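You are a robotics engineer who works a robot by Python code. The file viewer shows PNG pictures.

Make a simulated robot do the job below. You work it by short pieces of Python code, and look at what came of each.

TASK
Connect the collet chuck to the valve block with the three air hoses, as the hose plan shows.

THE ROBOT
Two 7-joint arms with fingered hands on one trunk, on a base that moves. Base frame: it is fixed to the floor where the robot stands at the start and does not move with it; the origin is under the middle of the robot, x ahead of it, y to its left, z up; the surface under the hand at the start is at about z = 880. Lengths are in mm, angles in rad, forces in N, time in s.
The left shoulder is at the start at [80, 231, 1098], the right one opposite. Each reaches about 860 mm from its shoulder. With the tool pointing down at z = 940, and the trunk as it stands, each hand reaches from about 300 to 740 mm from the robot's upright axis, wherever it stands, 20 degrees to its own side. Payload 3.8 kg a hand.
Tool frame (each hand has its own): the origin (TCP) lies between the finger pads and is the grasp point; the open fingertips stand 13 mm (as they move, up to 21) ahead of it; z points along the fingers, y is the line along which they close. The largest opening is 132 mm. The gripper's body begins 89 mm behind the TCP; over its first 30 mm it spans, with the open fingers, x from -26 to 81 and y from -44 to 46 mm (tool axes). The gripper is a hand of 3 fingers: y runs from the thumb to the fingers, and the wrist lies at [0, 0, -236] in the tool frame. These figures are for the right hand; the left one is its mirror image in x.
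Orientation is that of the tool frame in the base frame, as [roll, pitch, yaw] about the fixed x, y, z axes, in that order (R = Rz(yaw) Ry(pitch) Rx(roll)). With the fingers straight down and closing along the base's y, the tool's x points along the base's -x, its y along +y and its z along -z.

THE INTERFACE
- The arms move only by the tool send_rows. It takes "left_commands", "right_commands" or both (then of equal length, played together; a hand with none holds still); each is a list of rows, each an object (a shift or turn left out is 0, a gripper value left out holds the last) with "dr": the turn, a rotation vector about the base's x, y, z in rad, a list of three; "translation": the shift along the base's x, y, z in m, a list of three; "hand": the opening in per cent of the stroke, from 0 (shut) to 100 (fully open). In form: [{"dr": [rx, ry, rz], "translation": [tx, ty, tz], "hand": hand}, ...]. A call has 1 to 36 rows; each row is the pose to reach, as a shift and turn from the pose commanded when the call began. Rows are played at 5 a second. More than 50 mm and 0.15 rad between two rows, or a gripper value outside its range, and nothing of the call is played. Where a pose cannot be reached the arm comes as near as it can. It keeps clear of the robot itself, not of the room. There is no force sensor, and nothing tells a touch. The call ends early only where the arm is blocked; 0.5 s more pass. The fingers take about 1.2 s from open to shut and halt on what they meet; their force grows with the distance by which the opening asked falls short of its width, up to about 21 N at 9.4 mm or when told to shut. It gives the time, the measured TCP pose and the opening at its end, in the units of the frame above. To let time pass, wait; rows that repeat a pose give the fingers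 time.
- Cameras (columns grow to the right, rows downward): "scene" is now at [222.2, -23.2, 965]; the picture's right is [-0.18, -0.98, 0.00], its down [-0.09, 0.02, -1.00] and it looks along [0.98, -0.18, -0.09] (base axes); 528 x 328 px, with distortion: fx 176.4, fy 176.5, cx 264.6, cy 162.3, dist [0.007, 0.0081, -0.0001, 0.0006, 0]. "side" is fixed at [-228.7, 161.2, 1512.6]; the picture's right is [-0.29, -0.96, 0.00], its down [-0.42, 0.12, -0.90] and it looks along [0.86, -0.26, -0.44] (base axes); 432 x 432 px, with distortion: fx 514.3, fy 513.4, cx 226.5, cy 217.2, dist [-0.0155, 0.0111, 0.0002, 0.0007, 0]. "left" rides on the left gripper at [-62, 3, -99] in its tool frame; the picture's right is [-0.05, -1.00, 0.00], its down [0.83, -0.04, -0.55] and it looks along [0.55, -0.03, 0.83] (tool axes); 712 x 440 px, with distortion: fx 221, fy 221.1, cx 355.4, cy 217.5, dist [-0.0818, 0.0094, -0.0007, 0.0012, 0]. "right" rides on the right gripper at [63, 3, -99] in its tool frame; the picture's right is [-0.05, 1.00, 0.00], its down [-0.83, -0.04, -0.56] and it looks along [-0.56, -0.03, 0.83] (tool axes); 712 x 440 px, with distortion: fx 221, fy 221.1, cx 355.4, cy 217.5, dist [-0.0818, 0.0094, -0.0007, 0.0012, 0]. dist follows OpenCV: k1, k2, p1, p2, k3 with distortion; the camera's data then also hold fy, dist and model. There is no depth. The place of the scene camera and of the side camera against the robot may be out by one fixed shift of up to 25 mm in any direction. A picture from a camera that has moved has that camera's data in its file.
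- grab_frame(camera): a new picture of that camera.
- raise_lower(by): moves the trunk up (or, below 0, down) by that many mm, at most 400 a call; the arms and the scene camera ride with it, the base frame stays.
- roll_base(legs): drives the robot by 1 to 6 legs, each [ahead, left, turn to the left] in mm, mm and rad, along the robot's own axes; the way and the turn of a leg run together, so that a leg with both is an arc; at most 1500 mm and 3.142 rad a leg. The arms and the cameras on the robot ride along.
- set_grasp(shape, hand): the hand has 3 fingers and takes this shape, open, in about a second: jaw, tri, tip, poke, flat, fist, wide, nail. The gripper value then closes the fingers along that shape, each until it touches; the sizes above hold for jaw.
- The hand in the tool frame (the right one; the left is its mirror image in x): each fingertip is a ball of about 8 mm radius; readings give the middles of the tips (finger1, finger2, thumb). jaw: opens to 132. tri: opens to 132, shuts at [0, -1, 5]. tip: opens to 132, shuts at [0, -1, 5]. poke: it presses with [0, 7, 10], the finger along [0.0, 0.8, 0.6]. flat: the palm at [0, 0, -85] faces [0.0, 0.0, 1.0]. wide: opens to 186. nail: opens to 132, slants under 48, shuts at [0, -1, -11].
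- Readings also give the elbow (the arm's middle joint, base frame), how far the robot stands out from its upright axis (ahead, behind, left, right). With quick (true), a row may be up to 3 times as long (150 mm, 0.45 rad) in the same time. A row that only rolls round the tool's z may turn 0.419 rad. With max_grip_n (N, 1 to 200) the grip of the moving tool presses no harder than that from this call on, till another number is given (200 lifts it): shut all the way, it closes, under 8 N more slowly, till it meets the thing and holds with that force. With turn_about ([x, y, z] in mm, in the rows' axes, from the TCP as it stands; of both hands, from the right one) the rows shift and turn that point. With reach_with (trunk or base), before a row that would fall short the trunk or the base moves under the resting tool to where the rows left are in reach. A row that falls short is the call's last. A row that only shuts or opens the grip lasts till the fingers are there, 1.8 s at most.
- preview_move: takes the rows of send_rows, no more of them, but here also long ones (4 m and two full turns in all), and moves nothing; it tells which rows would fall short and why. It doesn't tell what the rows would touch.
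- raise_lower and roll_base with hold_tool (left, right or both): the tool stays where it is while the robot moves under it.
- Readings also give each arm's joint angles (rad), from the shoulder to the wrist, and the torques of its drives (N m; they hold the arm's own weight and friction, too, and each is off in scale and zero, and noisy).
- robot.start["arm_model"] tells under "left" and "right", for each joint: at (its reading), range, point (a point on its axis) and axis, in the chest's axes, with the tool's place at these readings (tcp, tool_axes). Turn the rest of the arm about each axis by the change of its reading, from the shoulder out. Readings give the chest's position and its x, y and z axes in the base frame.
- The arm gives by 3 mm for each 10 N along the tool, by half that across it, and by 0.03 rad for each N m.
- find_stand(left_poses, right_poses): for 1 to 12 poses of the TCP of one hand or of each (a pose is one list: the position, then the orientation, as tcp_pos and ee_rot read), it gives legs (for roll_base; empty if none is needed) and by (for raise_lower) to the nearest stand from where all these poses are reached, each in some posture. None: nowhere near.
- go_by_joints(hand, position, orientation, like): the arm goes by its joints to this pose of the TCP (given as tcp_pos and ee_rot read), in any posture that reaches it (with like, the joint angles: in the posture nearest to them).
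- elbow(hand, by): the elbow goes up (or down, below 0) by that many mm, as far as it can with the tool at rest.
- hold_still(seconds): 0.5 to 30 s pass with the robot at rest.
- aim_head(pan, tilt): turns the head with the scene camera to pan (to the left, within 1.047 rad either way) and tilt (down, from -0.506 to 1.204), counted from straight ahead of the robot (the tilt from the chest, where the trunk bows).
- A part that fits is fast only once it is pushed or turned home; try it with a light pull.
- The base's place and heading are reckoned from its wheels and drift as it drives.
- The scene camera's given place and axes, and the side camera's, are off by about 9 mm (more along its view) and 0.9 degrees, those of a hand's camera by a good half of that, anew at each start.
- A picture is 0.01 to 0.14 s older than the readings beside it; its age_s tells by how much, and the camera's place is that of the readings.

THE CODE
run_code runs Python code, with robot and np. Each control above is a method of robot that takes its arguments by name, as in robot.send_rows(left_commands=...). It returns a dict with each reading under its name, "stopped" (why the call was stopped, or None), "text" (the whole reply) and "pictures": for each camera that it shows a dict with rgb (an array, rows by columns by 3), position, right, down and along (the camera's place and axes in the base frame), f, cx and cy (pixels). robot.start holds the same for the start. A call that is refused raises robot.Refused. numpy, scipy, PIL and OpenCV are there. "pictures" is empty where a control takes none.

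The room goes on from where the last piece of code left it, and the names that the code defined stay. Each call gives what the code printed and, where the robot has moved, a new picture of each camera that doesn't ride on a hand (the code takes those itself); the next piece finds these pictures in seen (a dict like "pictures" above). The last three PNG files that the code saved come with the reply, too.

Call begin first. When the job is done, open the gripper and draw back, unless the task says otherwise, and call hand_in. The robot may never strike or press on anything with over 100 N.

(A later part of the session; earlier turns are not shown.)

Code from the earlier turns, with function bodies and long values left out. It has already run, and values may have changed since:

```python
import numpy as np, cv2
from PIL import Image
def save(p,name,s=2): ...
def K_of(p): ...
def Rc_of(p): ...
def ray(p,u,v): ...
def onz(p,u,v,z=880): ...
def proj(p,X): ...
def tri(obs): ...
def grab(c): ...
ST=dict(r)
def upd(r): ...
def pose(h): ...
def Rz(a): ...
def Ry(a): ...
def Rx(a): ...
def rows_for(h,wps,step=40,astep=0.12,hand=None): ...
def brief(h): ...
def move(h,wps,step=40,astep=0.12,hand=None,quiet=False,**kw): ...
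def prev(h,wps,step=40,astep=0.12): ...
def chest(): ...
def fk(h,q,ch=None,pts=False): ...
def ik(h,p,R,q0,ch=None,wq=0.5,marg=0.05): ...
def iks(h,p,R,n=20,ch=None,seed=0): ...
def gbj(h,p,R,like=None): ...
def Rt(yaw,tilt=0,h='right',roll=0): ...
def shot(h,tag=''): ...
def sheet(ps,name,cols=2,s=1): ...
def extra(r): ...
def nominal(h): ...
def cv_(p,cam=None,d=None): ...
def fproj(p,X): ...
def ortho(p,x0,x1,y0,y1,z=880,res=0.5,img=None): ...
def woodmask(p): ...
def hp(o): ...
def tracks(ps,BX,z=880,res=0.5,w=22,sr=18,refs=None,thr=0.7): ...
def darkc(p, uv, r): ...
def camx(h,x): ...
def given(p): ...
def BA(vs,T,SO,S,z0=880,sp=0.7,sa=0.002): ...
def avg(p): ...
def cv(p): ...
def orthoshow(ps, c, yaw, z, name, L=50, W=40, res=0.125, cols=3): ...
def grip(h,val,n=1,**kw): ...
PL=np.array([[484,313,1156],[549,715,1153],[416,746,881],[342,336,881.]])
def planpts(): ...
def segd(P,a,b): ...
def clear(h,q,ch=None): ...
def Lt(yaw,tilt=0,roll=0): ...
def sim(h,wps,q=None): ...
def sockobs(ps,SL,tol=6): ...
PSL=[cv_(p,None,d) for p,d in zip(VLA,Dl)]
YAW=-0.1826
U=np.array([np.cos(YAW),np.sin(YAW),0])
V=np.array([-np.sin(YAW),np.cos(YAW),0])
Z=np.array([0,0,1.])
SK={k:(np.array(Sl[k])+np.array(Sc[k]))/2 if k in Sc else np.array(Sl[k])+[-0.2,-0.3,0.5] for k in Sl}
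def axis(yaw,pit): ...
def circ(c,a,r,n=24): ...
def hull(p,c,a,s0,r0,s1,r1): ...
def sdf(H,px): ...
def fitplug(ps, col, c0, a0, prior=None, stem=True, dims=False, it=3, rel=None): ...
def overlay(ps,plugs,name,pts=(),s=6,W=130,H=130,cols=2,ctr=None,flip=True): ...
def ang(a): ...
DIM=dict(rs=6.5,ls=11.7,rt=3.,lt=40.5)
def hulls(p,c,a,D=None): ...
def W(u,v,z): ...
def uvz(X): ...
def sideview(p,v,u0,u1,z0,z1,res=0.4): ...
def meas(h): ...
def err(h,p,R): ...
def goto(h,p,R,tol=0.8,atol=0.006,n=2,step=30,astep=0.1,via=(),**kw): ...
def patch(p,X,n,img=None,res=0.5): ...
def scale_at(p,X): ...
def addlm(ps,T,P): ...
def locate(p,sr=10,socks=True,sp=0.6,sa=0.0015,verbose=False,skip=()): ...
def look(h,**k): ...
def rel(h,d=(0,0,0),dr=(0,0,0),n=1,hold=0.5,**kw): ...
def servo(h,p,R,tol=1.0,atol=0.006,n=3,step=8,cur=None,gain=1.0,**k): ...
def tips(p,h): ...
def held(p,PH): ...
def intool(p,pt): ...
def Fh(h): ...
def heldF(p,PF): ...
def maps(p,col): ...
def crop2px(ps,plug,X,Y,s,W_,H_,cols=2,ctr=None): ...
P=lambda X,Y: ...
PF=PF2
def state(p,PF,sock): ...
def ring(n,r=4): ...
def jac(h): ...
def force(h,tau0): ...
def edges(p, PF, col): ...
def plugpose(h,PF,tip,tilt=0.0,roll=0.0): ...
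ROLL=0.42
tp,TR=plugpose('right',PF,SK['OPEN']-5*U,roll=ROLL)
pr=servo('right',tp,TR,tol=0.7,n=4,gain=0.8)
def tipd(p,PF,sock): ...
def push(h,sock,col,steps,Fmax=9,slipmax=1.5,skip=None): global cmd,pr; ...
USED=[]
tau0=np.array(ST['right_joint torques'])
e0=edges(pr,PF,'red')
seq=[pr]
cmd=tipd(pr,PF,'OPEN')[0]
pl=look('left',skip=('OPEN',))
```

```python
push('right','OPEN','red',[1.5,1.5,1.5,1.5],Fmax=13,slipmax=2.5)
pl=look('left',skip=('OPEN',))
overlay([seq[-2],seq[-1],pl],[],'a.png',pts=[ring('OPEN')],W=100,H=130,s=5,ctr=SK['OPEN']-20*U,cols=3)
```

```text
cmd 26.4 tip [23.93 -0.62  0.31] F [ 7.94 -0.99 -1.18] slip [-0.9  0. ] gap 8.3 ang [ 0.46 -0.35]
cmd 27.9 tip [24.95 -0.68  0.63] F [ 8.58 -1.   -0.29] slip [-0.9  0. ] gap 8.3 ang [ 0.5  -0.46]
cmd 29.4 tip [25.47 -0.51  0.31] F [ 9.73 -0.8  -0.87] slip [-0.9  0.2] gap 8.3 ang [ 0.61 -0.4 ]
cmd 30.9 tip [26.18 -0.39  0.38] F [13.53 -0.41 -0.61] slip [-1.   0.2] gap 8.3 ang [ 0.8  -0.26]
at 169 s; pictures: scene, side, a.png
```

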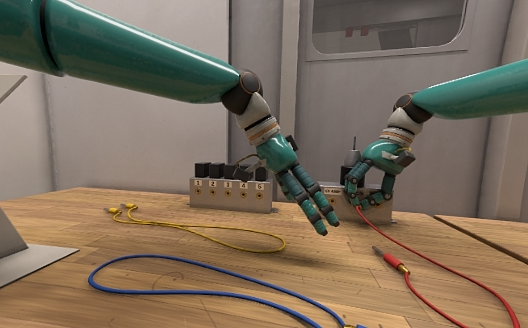

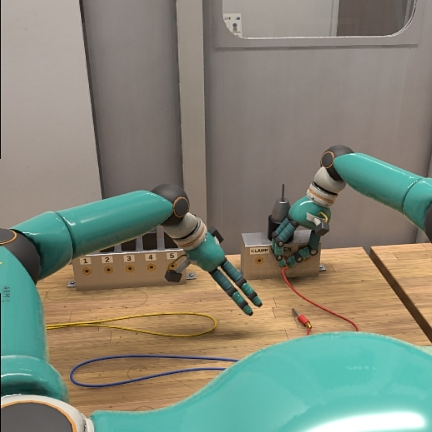

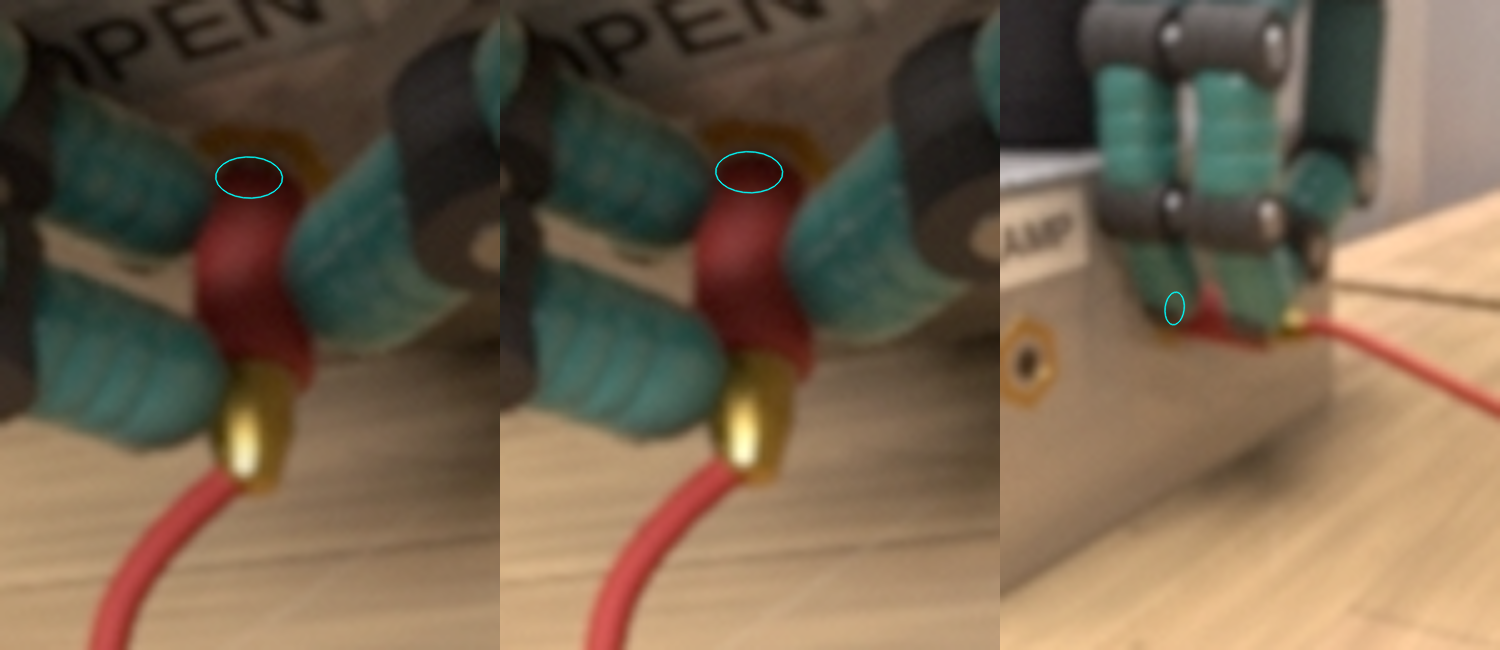

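```python
push('right','OPEN','red',[-3,-2,-2,-1.5,-1.5],Fmax=12,slipmax=2.5)
```

```text
cmd 27.9 tip [25.89 -0.63  0.42] F [ 7.21 -1.42 -1.31] slip [-0.6  0.5] gap 8.8 ang [ 0.57 -0.16]
cmd 25.9 tip [25.75 -0.85  0.61] F [ 4.79 -1.81 -0.17] slip [-0.6  0.7] gap 8.8 ang [ 0.49 -0.18]
cmd 23.9 tip [25.35 -1.11  0.7 ] F [-0.68 -2.11 -1.7 ] slip [-0.1  0.9] gap 8.9 ang [0.22 0.09]
cmd 22.4 tip [25.16 -1.39  0.75] F [-3.36 -2.1  -2.05] slip [0. 1.] gap 8.8 ang [0.16 0.2 ]
cmd 20.9 tip [24.96 -1.29  0.7 ] F [-5.63 -1.52 -1.94] slip [0.2 1.1] gap 8.7 ang [0.03 0.23]
at 174 s; pictures: scene, side
```

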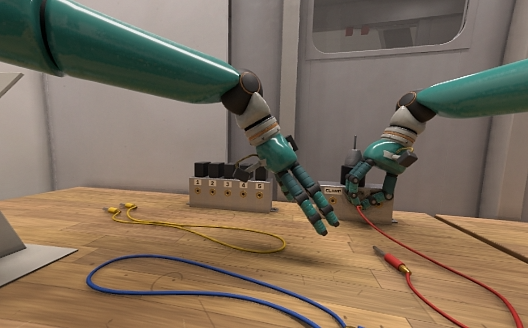

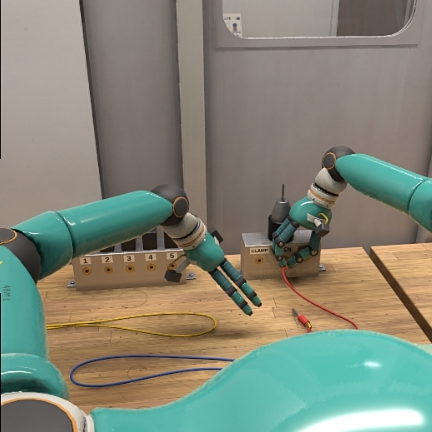

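```python
push('right','OPEN','red',[3.2],Fmax=12,slipmax=2.5)
grip('right',17); upd(robot.hold_still(seconds=0.5))
pa=look('right',skip=('OPEN',))
rel('right',-6.5*U,n=2); pr=look('right',skip=('OPEN',)); pl=look('left',skip=('OPEN',))
print(tipd(pa,PF,'OPEN'),tipd(pr,PF,'OPEN'))
def seated(n,depth): return SK[n]+U*(depth-DIM['lt']),U
overlay([pa,pr,pl],[seated('OPEN',25.2)],'a.png',pts=[ring('OPEN')],W=100,H=130,s=5,ctr=SK['OPEN']-20*U,cols=3)
```

```text
cmd 24.1 tip [25.25 -0.73  0.43] F [ 0.72  0.83 -2.33] slip [-0.3  1. ] gap 8.8 ang [0.17 0.03]
gap 24.7 [[12.3, 19.1, 5.2], [-12.5, 20.7, 5.3], [0.1, -20.0, 4.5]]
[25.59 -0.17 -0.33] [18.5  -0.56 -0.33]
at 178 s; pictures: scene, side, a.png
```

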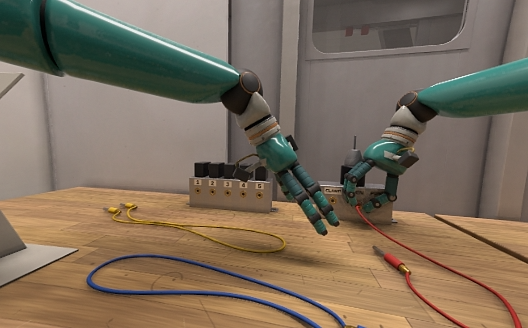

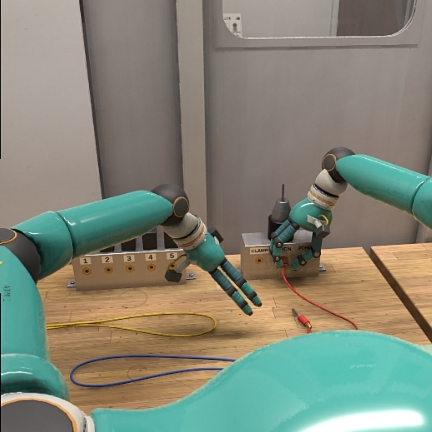

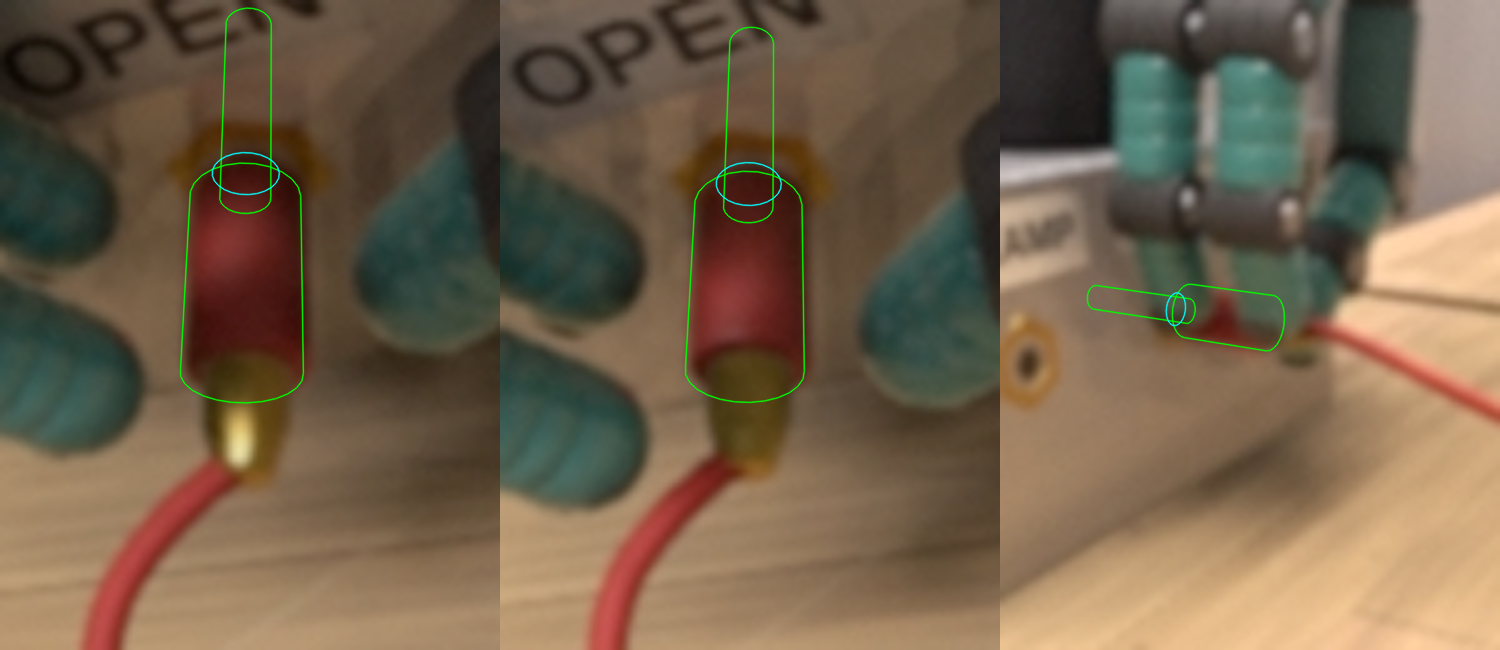

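```python
tau0=np.array(ST['right_joint torques'])
c,a=seated('OPEN',25.2); F_=Fh('right'); PF=(F_@pr['R'].T@(c-pr['tcp']),F_@pr['R'].T@a); print(PF); e0=edges(pr,PF,'red'); print(e0)
grip('right',0,max_grip_n=7); grip('right',0,n=2,max_grip_n=200); upd(robot.hold_still(seconds=0.5))
pr=look('right',skip=('OPEN',)); print(tipd(pr,PF,'OPEN'),force('right',tau0),edges(pr,PF,'red')-e0); cmd=25.2; seq=[pr]
push('right','OPEN','red',[2,2,1.5,1.5,1.5,1.5,1.5,1.5],Fmax=15,slipmax=3)
pl=look('left',skip=('OPEN',))
overlay([seq[0],seq[-1],pl],[seated('OPEN',25.2)],'a.png',pts=[ring('OPEN')],W=100,H=130,s=5,ctr=SK['OPEN']-20*U,cols=3)
```

```text
(array([ 8.74,  0.17, -6.5 ]), array([ 1.  , -0.08,  0.  ]))
[-12.5  11.7]
gap 9.5 [[12.1, 10.7, 6.7], [-11.6, 13.1, 4.7], [-0.4, -16.4, 3.5]]
gap 7.0 [[11.5, 9.4, 6.1], [-12.1, 9.7, 3.7], [-0.1, -13.5, 3.2]]
[24.71  0.43  0.43] [ 1.1  -1.28 -1.38] [-0.2  0.3]
cmd 27.2 tip [24.87  0.46  0.31] F [ 3.6  -1.33 -1.84] slip [-0.3  0.1] gap 7.1 ang [ 0.04 -0.17]
cmd 29.2 tip [25.28  0.75 -0.06] F [ 7.08  0.35 -2.03] slip [-0.5  0. ] gap 7.1 ang [ 0.06 -0.44]
cmd 30.7 tip [25.62  0.62  0.1 ] F [ 9.61 -0.13 -1.96] slip [-0.6 -0.2] gap 7.4 ang [ 0.16 -0.49]
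cmd 32.2 tip [27.56  0.56  0.3 ] F [ 9.67 -0.08 -0.44] slip [-1.1  2.9] gap 6.9 ang [ 0.17 -0.44]
cmd 33.7 tip [28.56  0.61  0.06] F [11.25 -0.05 -1.28] slip [-1.   2.1] gap 7.0 ang [ 0.23 -0.56]
cmd 35.2 tip [28.81  0.76 -0.05] F [14.09  0.57 -1.46] slip [-1.5  1.8] gap 7.0 ang [ 0.27 -0.7 ]
cmd 36.7 tip [29.12  0.87 -0.22] F [16.27 -0.13 -1.52] slip [-1.8  1.5] gap 7.0 ang [ 0.36 -0.83]
at 188 s; pictures: scene, side, a.png
```

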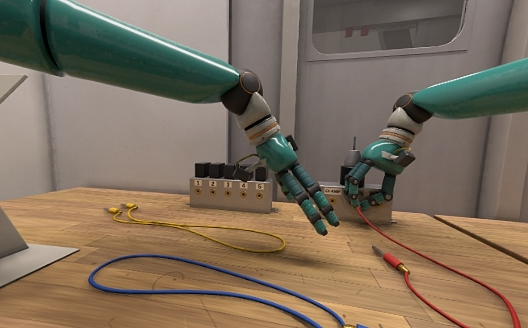

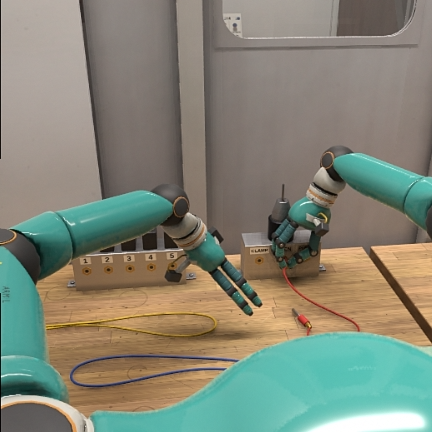

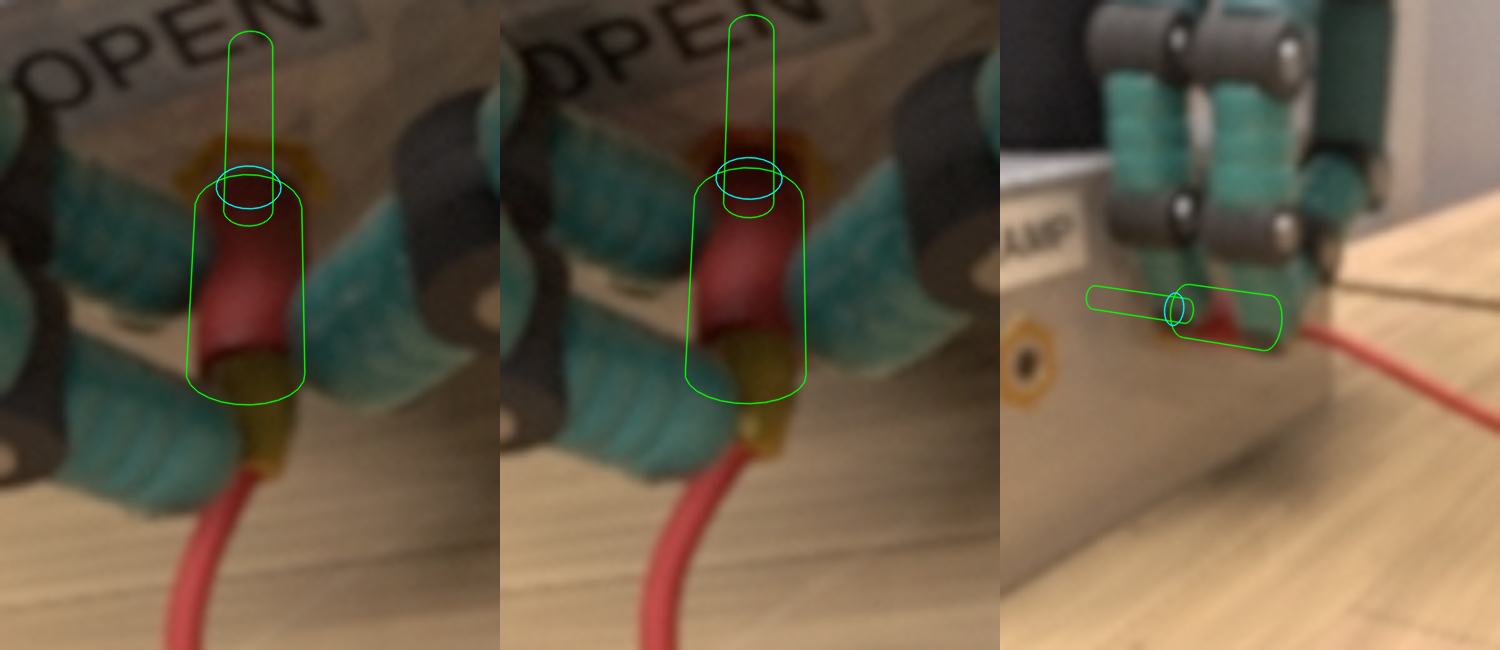

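```python
push('right','OPEN','red',[-4,-4,-3,-2,-1.5,-1.5],Fmax=17,slipmax=3.5)
```

```text
cmd 32.7 tip [28.72  0.7   0.19] F [10.14 -0.39 -1.62] slip [-1.2  1.6] gap 7.0 ang [ 0.17 -0.44]
cmd 28.7 tip [28.2   0.36  0.4 ] F [ 2.56 -1.22 -1.98] slip [-0.7  1.9] gap 7.0 ang [-0.02 -0.12]
cmd 25.7 tip [27.79  0.14  0.67] F [-2.87 -1.04 -2.28] slip [-0.3  2.3] gap 7.0 ang [-0.16  0.19]
cmd 23.7 tip [27.58 -0.18  0.8 ] F [-4.85 -1.53 -2.08] slip [-0.1  1.9] gap 6.9 ang [-0.22  0.32]
cmd 22.2 tip [27.33 -0.17  0.99] F [-7.61 -0.72 -2.  ] slip [0.1 2.3] gap 6.9 ang [-0.32  0.43]
cmd 20.7 tip [27.13 -0.26  1.08] F [-9.49  0.04 -2.24] slip [0.1 2.6] gap 6.9 ang [-0.42  0.55]
at 193 s; pictures: scene, side
```

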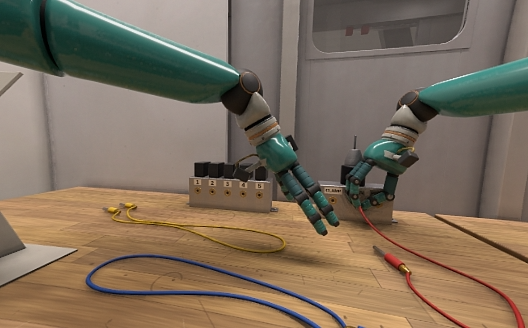

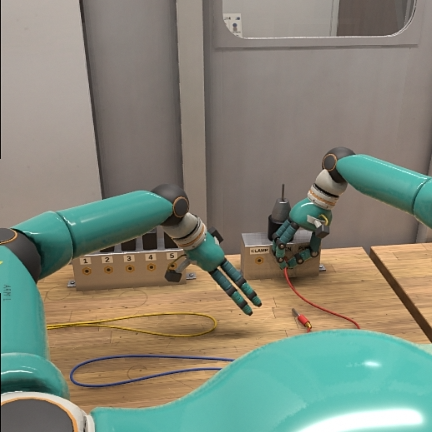

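```python
push('right','OPEN','red',[7,5,2],Fmax=14,slipmax=3.5)
push('right','OPEN','red',[-(cmd-27.6)],Fmax=17,slipmax=3.5)
grip('right',18)
rel('right',-8*U-22*pr['R'][:,2],n=4); pa=look('right',skip=('OPEN',))
move('right',[(W(610,-150,975),Rt(YAW))],step=15,astep=0.08,quiet=True); upd(robot.hold_still(seconds=0.5))
USED=['OPEN']
pr=look('right',skip=USED); pl=look('left',skip=USED)
overlay([pa,pr,pl],[seated('OPEN',27.4)],'a.png',pts=[ring('OPEN')],W=80,H=100,s=6,ctr=SK['OPEN']-15*U,cols=3); save(pr,'b.png')
```

```text
cmd 27.7 tip [27.84  0.11  0.22] F [ 1.01 -0.14 -3.52] slip [-0.3  2.2] gap 7.2 ang [-0.07 -0.01]
cmd 32.7 tip [28.32  0.23  0.08] F [ 7.79 -0.69 -1.92] slip [-0.9  2. ] gap 7.2 ang [ 0.15 -0.27]
cmd 34.7 tip [28.73  0.45  0.1 ] F [11.71 -0.11 -1.61] slip [-1.4  1.5] gap 7.2 ang [ 0.26 -0.51]
cmd 27.6 tip [27.92  0.08  0.55] F [-0.64 -0.45 -2.66] slip [-0.5  2.3] gap 7.2 ang [-0.08  0.05]
gap 24.7 [[12.2, 20.9, 5.0], [-12.1, 20.4, 4.7], [0.4, -21.0, 4.4]]
at 203 s; pictures: scene, side, a.png, b.png
```

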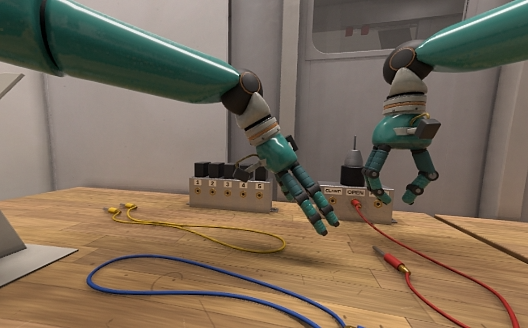

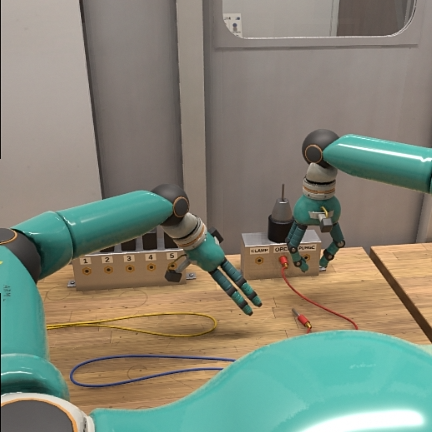

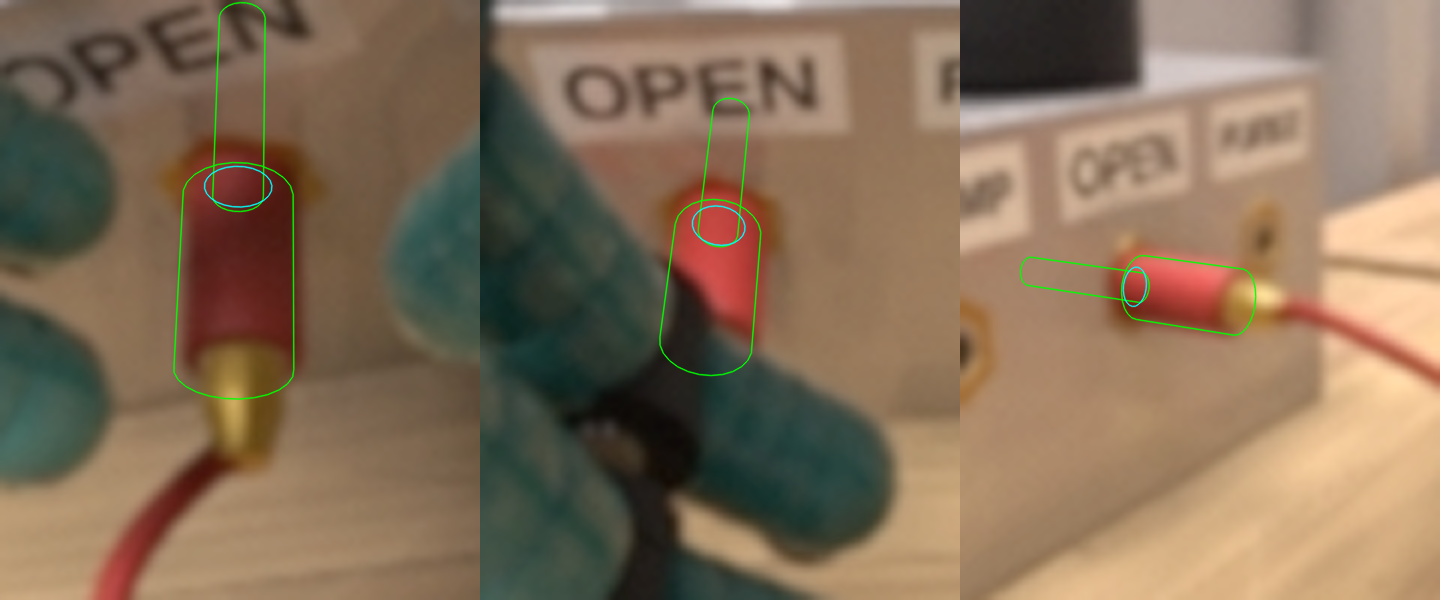

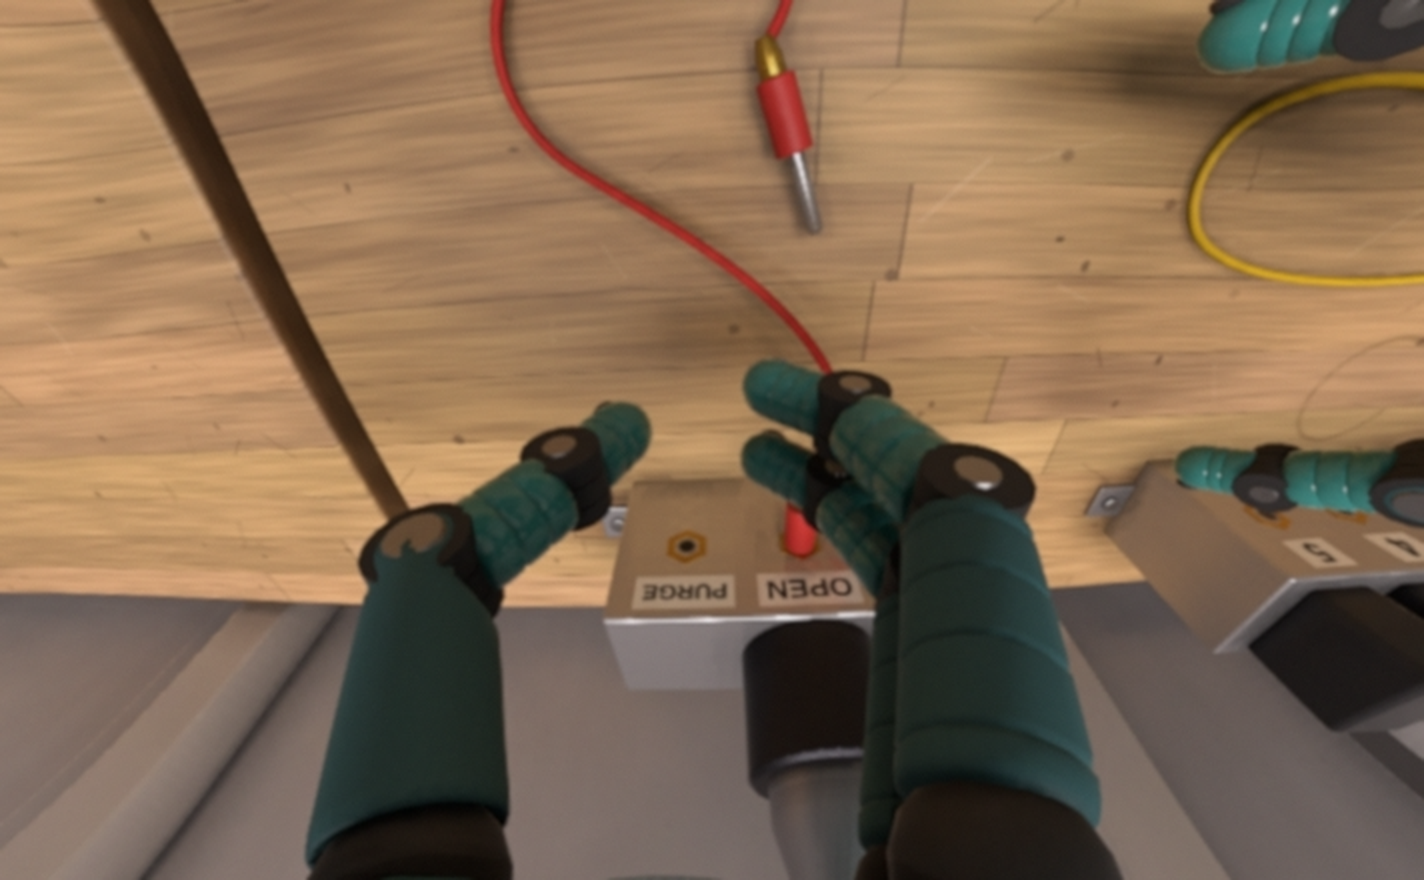

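```python
for k,(a,b) in {'yA':((1277-712,677-440),(438,778-440)),'yB':((1306-712,665-440),(457,774-440))}.items(): pass
ya=tri([(PSL[3],1277-712,677-440),(PSL[1],1363-712,278),(PSL[2],438,777-440)]); yb=tri([(PSL[3],1306-712,665-440),(PSL[1],1387-712,260),(PSL[2],457,774-440)])
print(ya,uvz(ya[0]),yb,uvz(yb[0]))
print('plan',[uvz(x).round() for x in PL], 'foot',uvz(onz(PSL[0],564,178,881)))
w=[(W(480,-260,1000),Rt(YAW-1.4)),(W(430,-300,1000),Rt(YAW-2.6+0.0,0.3))]
sim('right',w); r=prev('right',w)
```

```text
(array([739.87, 382.97, 880.91]), [1.1, 1.4, 2.4]) [658.03 510.95 880.91] (array([705.19, 398.46, 880.47]), [1.5, 1.3, 0.6]) [621.11 519.88 880.47]
plan [array([ 419.,  396., 1156.]), array([ 410.,  803., 1153.]), array([274., 809., 881.]), array([275., 393., 881.])] foot [467.28 392.89 881.  ]
[ 424.81 -342.84 1000.  ] q [ 1.66  1.6  -1.3   1.95  1.8  -1.51  0.74] err 0.0 clear [626. 539. 502.] elbow [ 184. -520. 1247.]
[ 368.38 -373.09 1000.  ] q [ 1.72  1.59 -1.4   1.92  1.9  -1.75  1.92] err 0.0 clear [626. 606. 571.] elbow [ 188. -518. 1250.]
23 every row is in reach
right fingertips at the last pose, as now bent (base frame): [[384.0, -387.0, 993.0], [362.0, -395.0, 1000.0], [359.0, -353.0, 997.0]]
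at 203 s; pictures: scene, side
```

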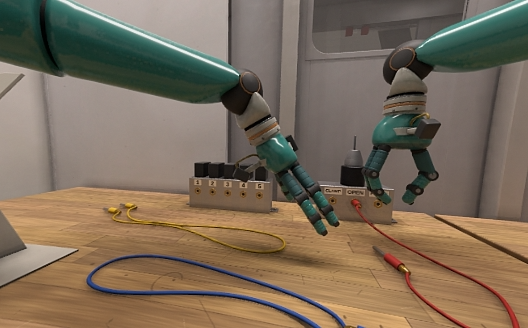

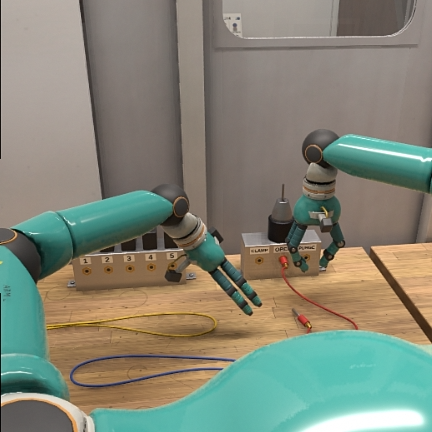

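```python
w=[(W(500,-260,1020),Rt(YAW+0.6)),(W(330,-380,990),Rt(YAW+1.9,0.35))]
sim('right',w); r=prev('right',w)
if 'every row' in r['text']:
    move('right',w); grip('right',100); p=cv(shot('right'))
    Image.fromarray(sideview(p,0,-300,500,300,1300,1.0)).save('a.png'); save(p,'b.png')
```

```text
[ 444.47 -346.47 1020.  ] q [ 1.64  1.55 -1.21  1.85  1.8  -1.6  -1.29] err 0.0 clear [626. 570. 531.] elbow [ 198. -515. 1242.]
[ 255.51 -433.61  990.  ] q [ 2.85  2.52 -2.34  2.09  1.82 -1.89 -2.95] err 2.0 clear [626. 648. 599.] elbow [ -12. -541. 1113.]
17 every row is in reach
right fingertips at the last pose, as now bent (base frame): [[236.0, -445.0, 982.0], [233.0, -422.0, 991.0], [275.0, -428.0, 987.0]]
right t 207.1 pos [254.8, -431.6, 989.9] rot [3.137, 0.347, -1.424] gap 24.2 
  q [2.609, 2.414, -2.244, 2.103, 1.908, -1.719, -3.007] elbow [-26.7, -547.6, 1161.0] chest [4.2, -0.0, 1160.0]
gap 131.8 [[12.0, 73.2, 5.0], [-11.9, 73.7, 4.5], [-0.1, -74.8, 4.3]]
at 209 s; pictures: scene, side, a.png, b.png
```

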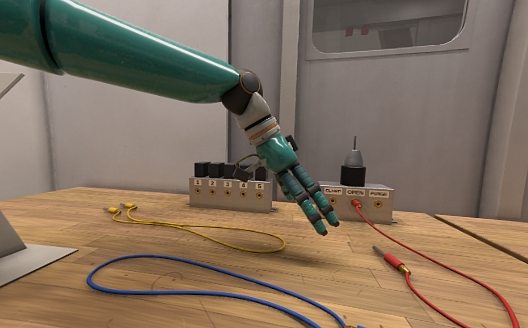

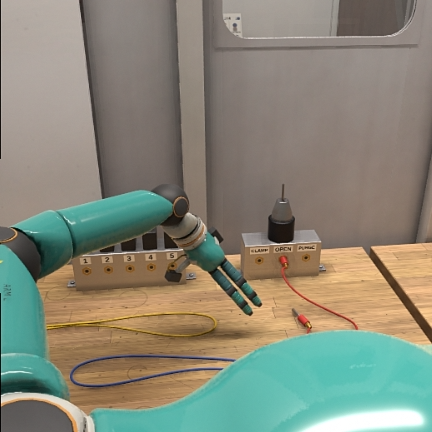

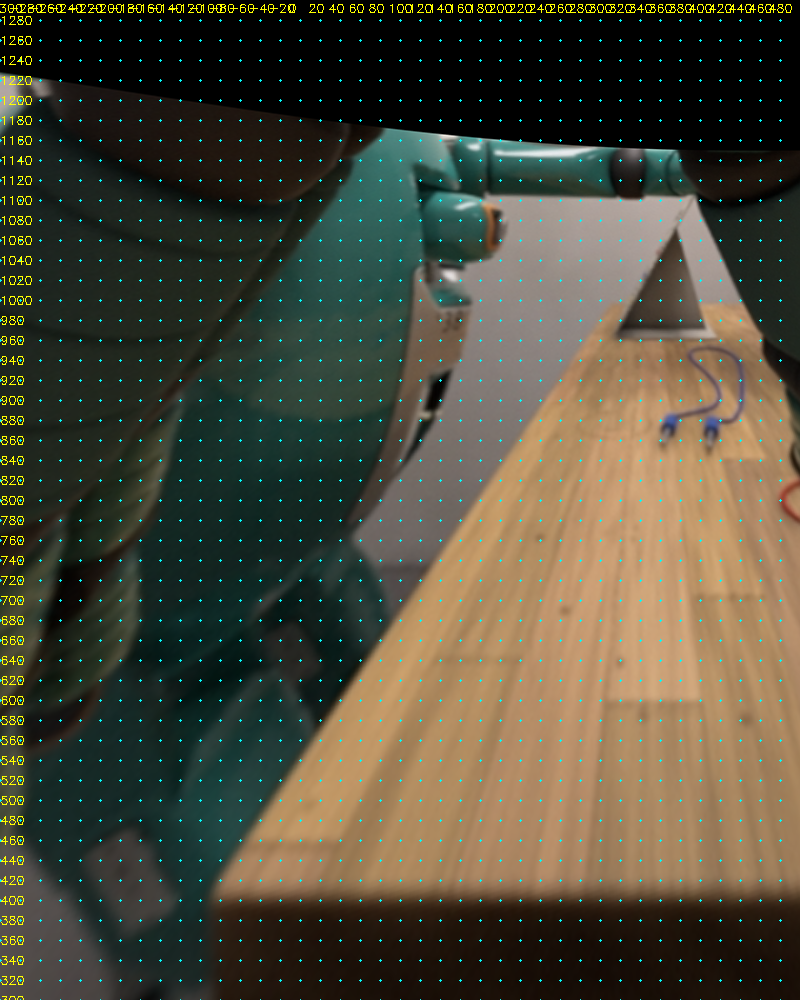

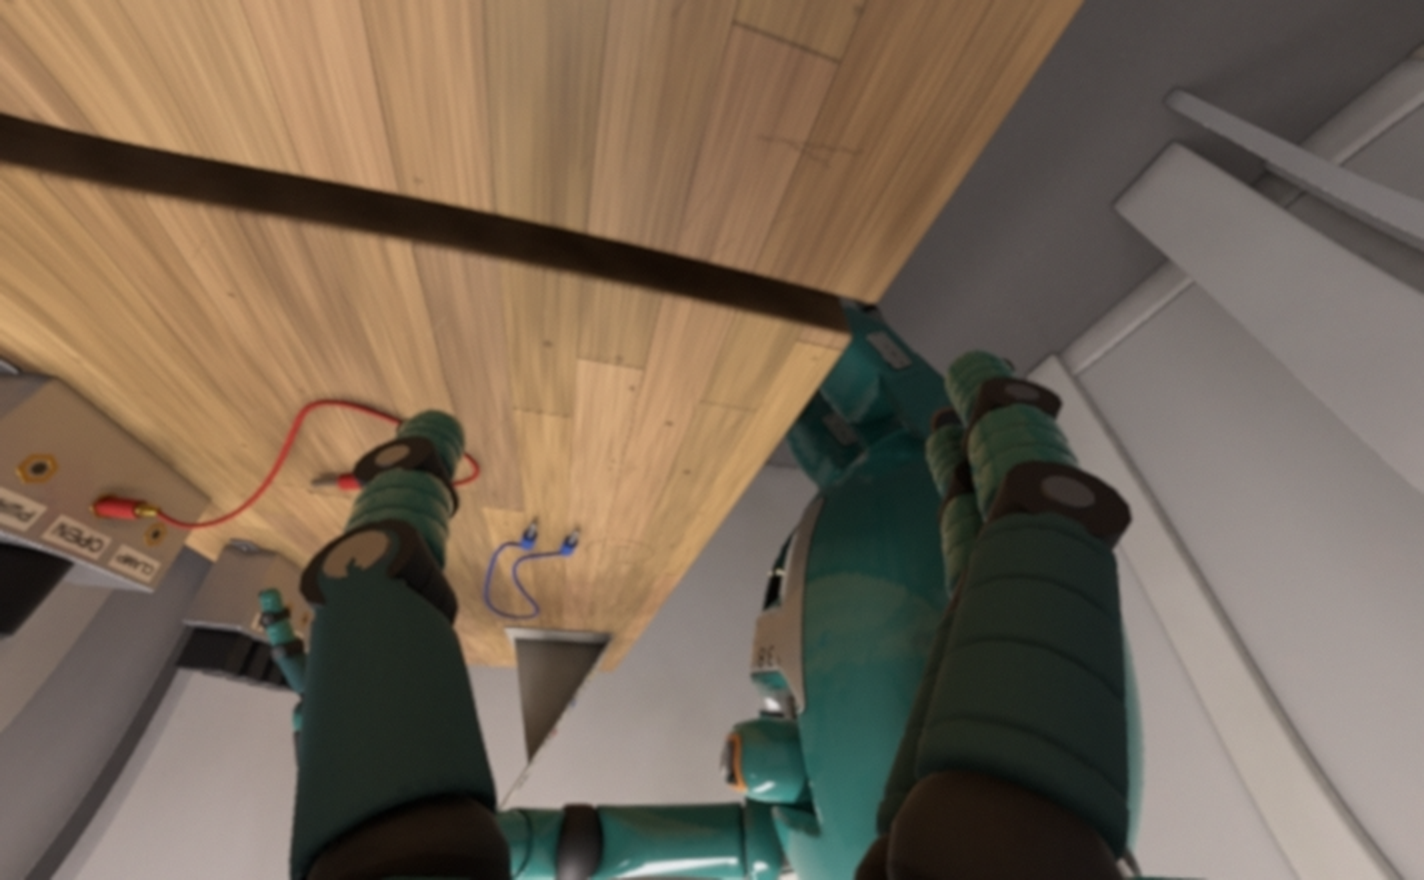

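```python
move('right',[(W(450,-260,1040),Rt(YAW+0.6)),((400,-270,1060),Rt(0))])
def vch(u,v,hd):
    cp,cR=chest(); b=np.array([*ST['robot x, y, heading'][:2],0]); R=Rz(hd+YAW-ST['robot x, y, heading'][2]); return W(u,v,0)+R@(cp-b),R@cR
keys={'yA':(W(650,500,895),Rt(YAW+1.3)),'yB':(W(613,508,895),Rt(YAW+1.3)),'s1':(W(685,311,937),Rt(YAW)),'s3':(W(685,220,937),Rt(YAW)),'s4':(W(685,175,937),Rt(YAW)),'PURGE':(W(685,-162,937),Rt(YAW)),'CLAMP':(W(685,-58,937),Rt(YAW)),'red':(W(534,-125,895),Rt(YAW+0.25)),'b1':(W(370,-35,895),Rt(-1.92)),'b2':(W(408,-40,895),Rt(-1.92))}
for st in[(25,290,0.42),(25,300,0.35)]:
    ch=vch(*st); print(st,'shoulder',uvz(fk('right',ST['right_joint angles'],ch,True)[2][1]))
    for k,(p,R) in keys.items():
        q,e=ik('right',p,R,np.array([1.7,0.8,-1.35,1.3,1.7,-1.5,-0.4-(np.arctan2(-R[1,0],-R[0,0])-st[2]-YAW)]),ch); print(' ',k,q,'%.1f'%e,clear('right',q,ch),uvz(fk('right',q,ch,True)[2][3]).round())
```

```text
right t 212.2 pos [398.3, -270.1, 1061.3] rot [-3.139, 0.001, 3.14] gap 131.8 
  q [2.498, 1.478, -2.079, 2.049, 2.044, -1.363, -0.707] elbow [186.3, -475.3, 1345.9] chest [4.2, 0.2, 1160.0]
(25, 290, 0.42) shoulder [ 160.59   96.89 1186.3 ]
  yA [ 1.81  0.18 -1.49  0.19  1.77 -1.46 -2.08] 5.9 [ 33.  19. 143.] [ 414.  303. 1152.]
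  yB [ 1.78  0.32 -1.39  0.61  1.64 -1.47 -1.81] 0.0 [ 74.  45. 113.] [ 443.  264. 1158.]
  s1 [ 1.69  0.9  -1.35  1.08  1.67 -1.51 -0.61] 0.0 [250. 208. 194.] [ 490.   85. 1187.]
  s3 [ 1.62  1.14 -1.33  1.28  1.68 -1.49 -0.67] 0.0 [298. 264. 234.] [ 477.    6. 1194.]
  s4 [ 1.58  1.25 -1.33  1.33  1.7  -1.48 -0.73] 0.0 [311. 293. 261.] [ 465.  -27. 1198.]
  PURGE [ 1.32  1.65 -1.36  0.95  1.92 -1.4  -1.56] 0.0 [319. 486. 533.] [ 390. -137. 1212.]
  CLAMP [ 1.42  1.62 -1.37  1.23  1.84 -1.39 -1.24] 0.0 [319. 455. 441.] [ 398. -127. 1219.]
  red [ 1.49  2.08 -1.75  1.81  1.85 -1.07 -1.45] 0.0 [319. 484. 449.] [ 277. -194. 1267.]
  b1 [ 0.25  2.52 -0.91  2.46  2.02 -0.41  0.75] 9.2 [333. 387. 350.] [ 267.  -95. 1400.]
  b2 [ 1.48  2.29 -1.75  2.41  1.59 -1.03  0.98] 0.0 [319. 386. 350.] [ 211. -205. 1285.]
(25, 300, 0.35) shoulder [ 146.75   97.88 1186.3 ]
  yA [ 1.82  0.12 -1.4   0.19  1.67 -1.44 -2.09] 12.6 [ 37.  15. 134.] [ 403.  300. 1152.]
  yB [ 1.81  0.18 -1.39  0.4   1.65 -1.48 -1.93] 0.0 [ 50.  20. 113.] [ 414.  286. 1155.]
  s1 [ 1.72  0.8  -1.36  0.99  1.66 -1.52 -0.68] 0.0 [240. 200. 194.] [ 476.   97. 1185.]
  s3 [ 1.65  1.04 -1.34  1.19  1.67 -1.5  -0.72] 0.0 [296. 260. 234.] [ 466.   17. 1190.]
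  s4 [ 1.61  1.15 -1.33  1.24  1.68 -1.49 -0.78] 0.0 [312. 290. 261.] [ 456.  -16. 1193.]
  PURGE [ 1.37  1.52 -1.31  0.83  1.84 -1.46 -1.6 ] 0.0 [326. 472. 533.] [ 389. -124. 1197.]
  CLAMP [ 1.45  1.51 -1.33  1.14  1.79 -1.44 -1.27] 0.0 [326. 449. 441.] [ 394. -118. 1206.]
  red [ 1.45  1.98 -1.67  1.76  1.85 -1.1  -1.46] 0.0 [326. 484. 449.] [ 272. -192. 1259.]
  b1 [ 0.25  2.48 -0.8   2.46  1.88 -0.47  0.88] 0.1 [340. 382. 345.] [ 245. -107. 1393.]
  b2 [ 1.48  2.2  -1.7   2.36  1.61 -1.05  0.97] 0.0 [326. 386. 350.] [ 207. -205. 1279.]
at 212 s; pictures: scene, side
```

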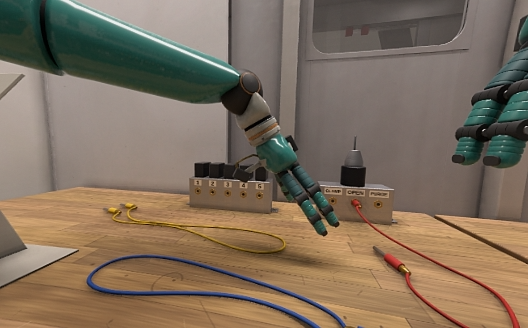

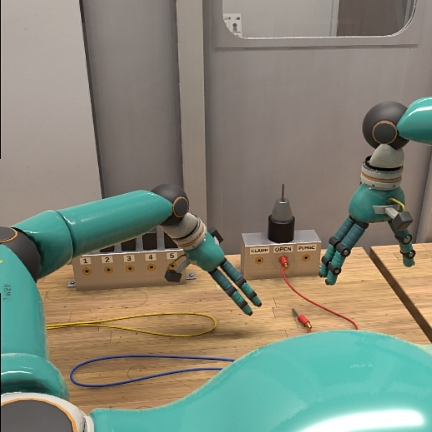

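```python
st=(45,315,0.55); ch=vch(*st); print(st,'shoulder',uvz(fk('right',ST['right_joint angles'],ch,True)[2][1]))
for k,(p,R) in keys.items():
    q,e=ik('right',p,R,np.array([1.7,0.8,-1.35,1.3,1.7,-1.5,-0.4-(np.arctan2(-R[1,0],-R[0,0])-st[2]-YAW)]),ch); print(' ',k,q,'%.1f'%e,clear('right',q,ch),uvz(fk('right',q,ch,True)[2][3]).round())
w=[((500,-30,1060),Lt(-0.6,0.4)),((450,60,1200),Lt(0,0.6)),((420,120,1330),Lt(0,0.9))]
qq=sim('left',w); r=prev('left',w); print('at the new stand',clear('left',qq,ch))
if 'every row' in r['text']: move('left',w)
```

```text
(45, 315, 0.55) shoulder [ 204.48  141.1  1186.3 ]
  yA [ 1.69  0.7  -1.38  1.02  1.63 -1.45 -1.65] 0.0 [126. 113. 149.] [ 521.  232. 1165.]
  yB [ 1.69  0.73 -1.38  1.19  1.62 -1.45 -1.51] 0.0 [132. 101. 113.] [ 523.  225. 1167.]
  s1 [ 1.59  1.24 -1.33  1.44  1.69 -1.47 -0.48] 0.0 [240. 220. 194.] [ 523.   61. 1200.]
  s3 [ 1.53  1.47 -1.34  1.57  1.73 -1.42 -0.6 ] 0.0 [258. 268. 234.] [ 496.   -8. 1214.]
  s4 [ 1.5   1.58 -1.36  1.59  1.76 -1.39 -0.68] 0.0 [259. 295. 261.] [ 478.  -35. 1223.]
  PURGE [ 1.37  1.92 -1.69  1.09  2.13 -1.26 -1.66] 0.0 [260. 465. 533.] [ 400. -111. 1250.]
  CLAMP [ 1.45  1.92 -1.61  1.39  1.96 -1.26 -1.3 ] 0.0 [259. 448. 441.] [ 401. -108. 1254.]
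  red [ 1.59  2.35 -1.96  1.86  1.83 -1.05 -1.57] 0.0 [259. 482. 449.] [ 273. -161. 1272.]
  b1 [ 0.74  2.52 -1.57  2.46  1.84 -0.53  0.67] 24.0 [266. 387. 351.] [ 268.  -96. 1380.]
  b2 [ 0.86  2.52 -1.57  2.44  1.77 -0.61  0.75] 6.8 [264. 383. 348.] [ 257. -107. 1371.]
[ 500.  -30. 1060.] q [ 2.11  0.79 -1.48  1.75  1.65 -1.18 -0.72] err 0.0 clear [ 78.  79. 198.] elbow [ 339.  308. 1300.]
[ 450.   60. 1200.] q [ 2.44  1.02 -1.45  2.    1.68 -1.49 -0.06] err 0.0 clear [184. 186. 174.] elbow [ 267.  355. 1387.]
[ 420.  120. 1330.] q [ 2.63  1.24 -1.35  2.08  1.64 -1.61 -0.16] err 0.0 clear [296. 302. 168.] elbow [ 198.  409. 1409.]
17 every row is in reach
left fingertips at the last pose, as now bent (base frame): [[414.0, 47.0, 1319.0], [429.0, 47.0, 1338.0], [421.0, 196.0, 1329.0]]
at the new stand [359. 347. 105.]
left t 216.1 pos [416.8, 124.3, 1332.7] rot [-3.141, -0.9, -0.006] gap 132.0 
  q [2.662, 1.262, -1.379, 2.087, 1.656, -1.592, -0.171] elbow [190.8, 414.4, 1413.8] chest [4.7, 0.4, 1161.5]
at 216 s; pictures: scene, side
```

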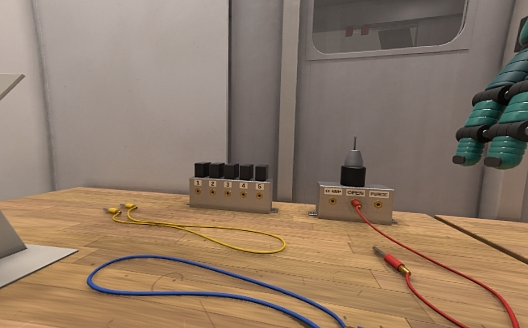

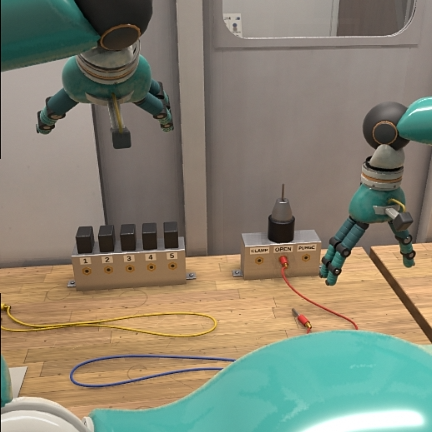

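```python
def base_to(u,v,hd):
    x,y,th=ST['robot x, y, heading']; d=Rz(-th)@(W(u,v,0)-[x,y,0])
    legs=[]
    if np.linalg.norm(d)>3: legs.append([float(d[0]),float(d[1]),0.0])
    if abs(hd+YAW-th)>0.005: legs.append([0.0,0.0,float(hd+YAW-th)])
    r=upd(robot.roll_base(legs=legs)); extra(r); x,y,th=ST['robot x, y, heading']; print(legs,'base uv',uvz([x,y,0]),'rel heading',th-YAW); brief('right'); brief('left')
base_to(5,285,0.33)
upd(robot.hold_still(seconds=1.0)); p=shot('right'); save(p,'a.png')
```

```text
[[59.4081546849552, 279.5769430475299, 0.0], [0.0, 0.0, 0.1444]] base uv [  8.7  276.17   0.  ] rel heading 0.3256
right t 219.9 pos [492.6, 63.6, 1061.4] rot [3.141, 0.001, -2.999] gap 131.8 
  q [2.527, 1.47, -2.119, 2.049, 2.053, -1.346, -0.717] elbow [308.9, -166.7, 1351.7] chest [65.2, 274.3, 1161.0]
left t 219.9 pos [456.4, 454.1, 1333.7] rot [-3.139, -0.9, 0.136] gap 132.0 
  q [2.662, 1.26, -1.381, 2.087, 1.656, -1.592, -0.169] elbow [189.1, 709.8, 1412.0] chest [65.2, 274.3, 1161.0]
at 221 s; pictures: scene, side, a.png
```

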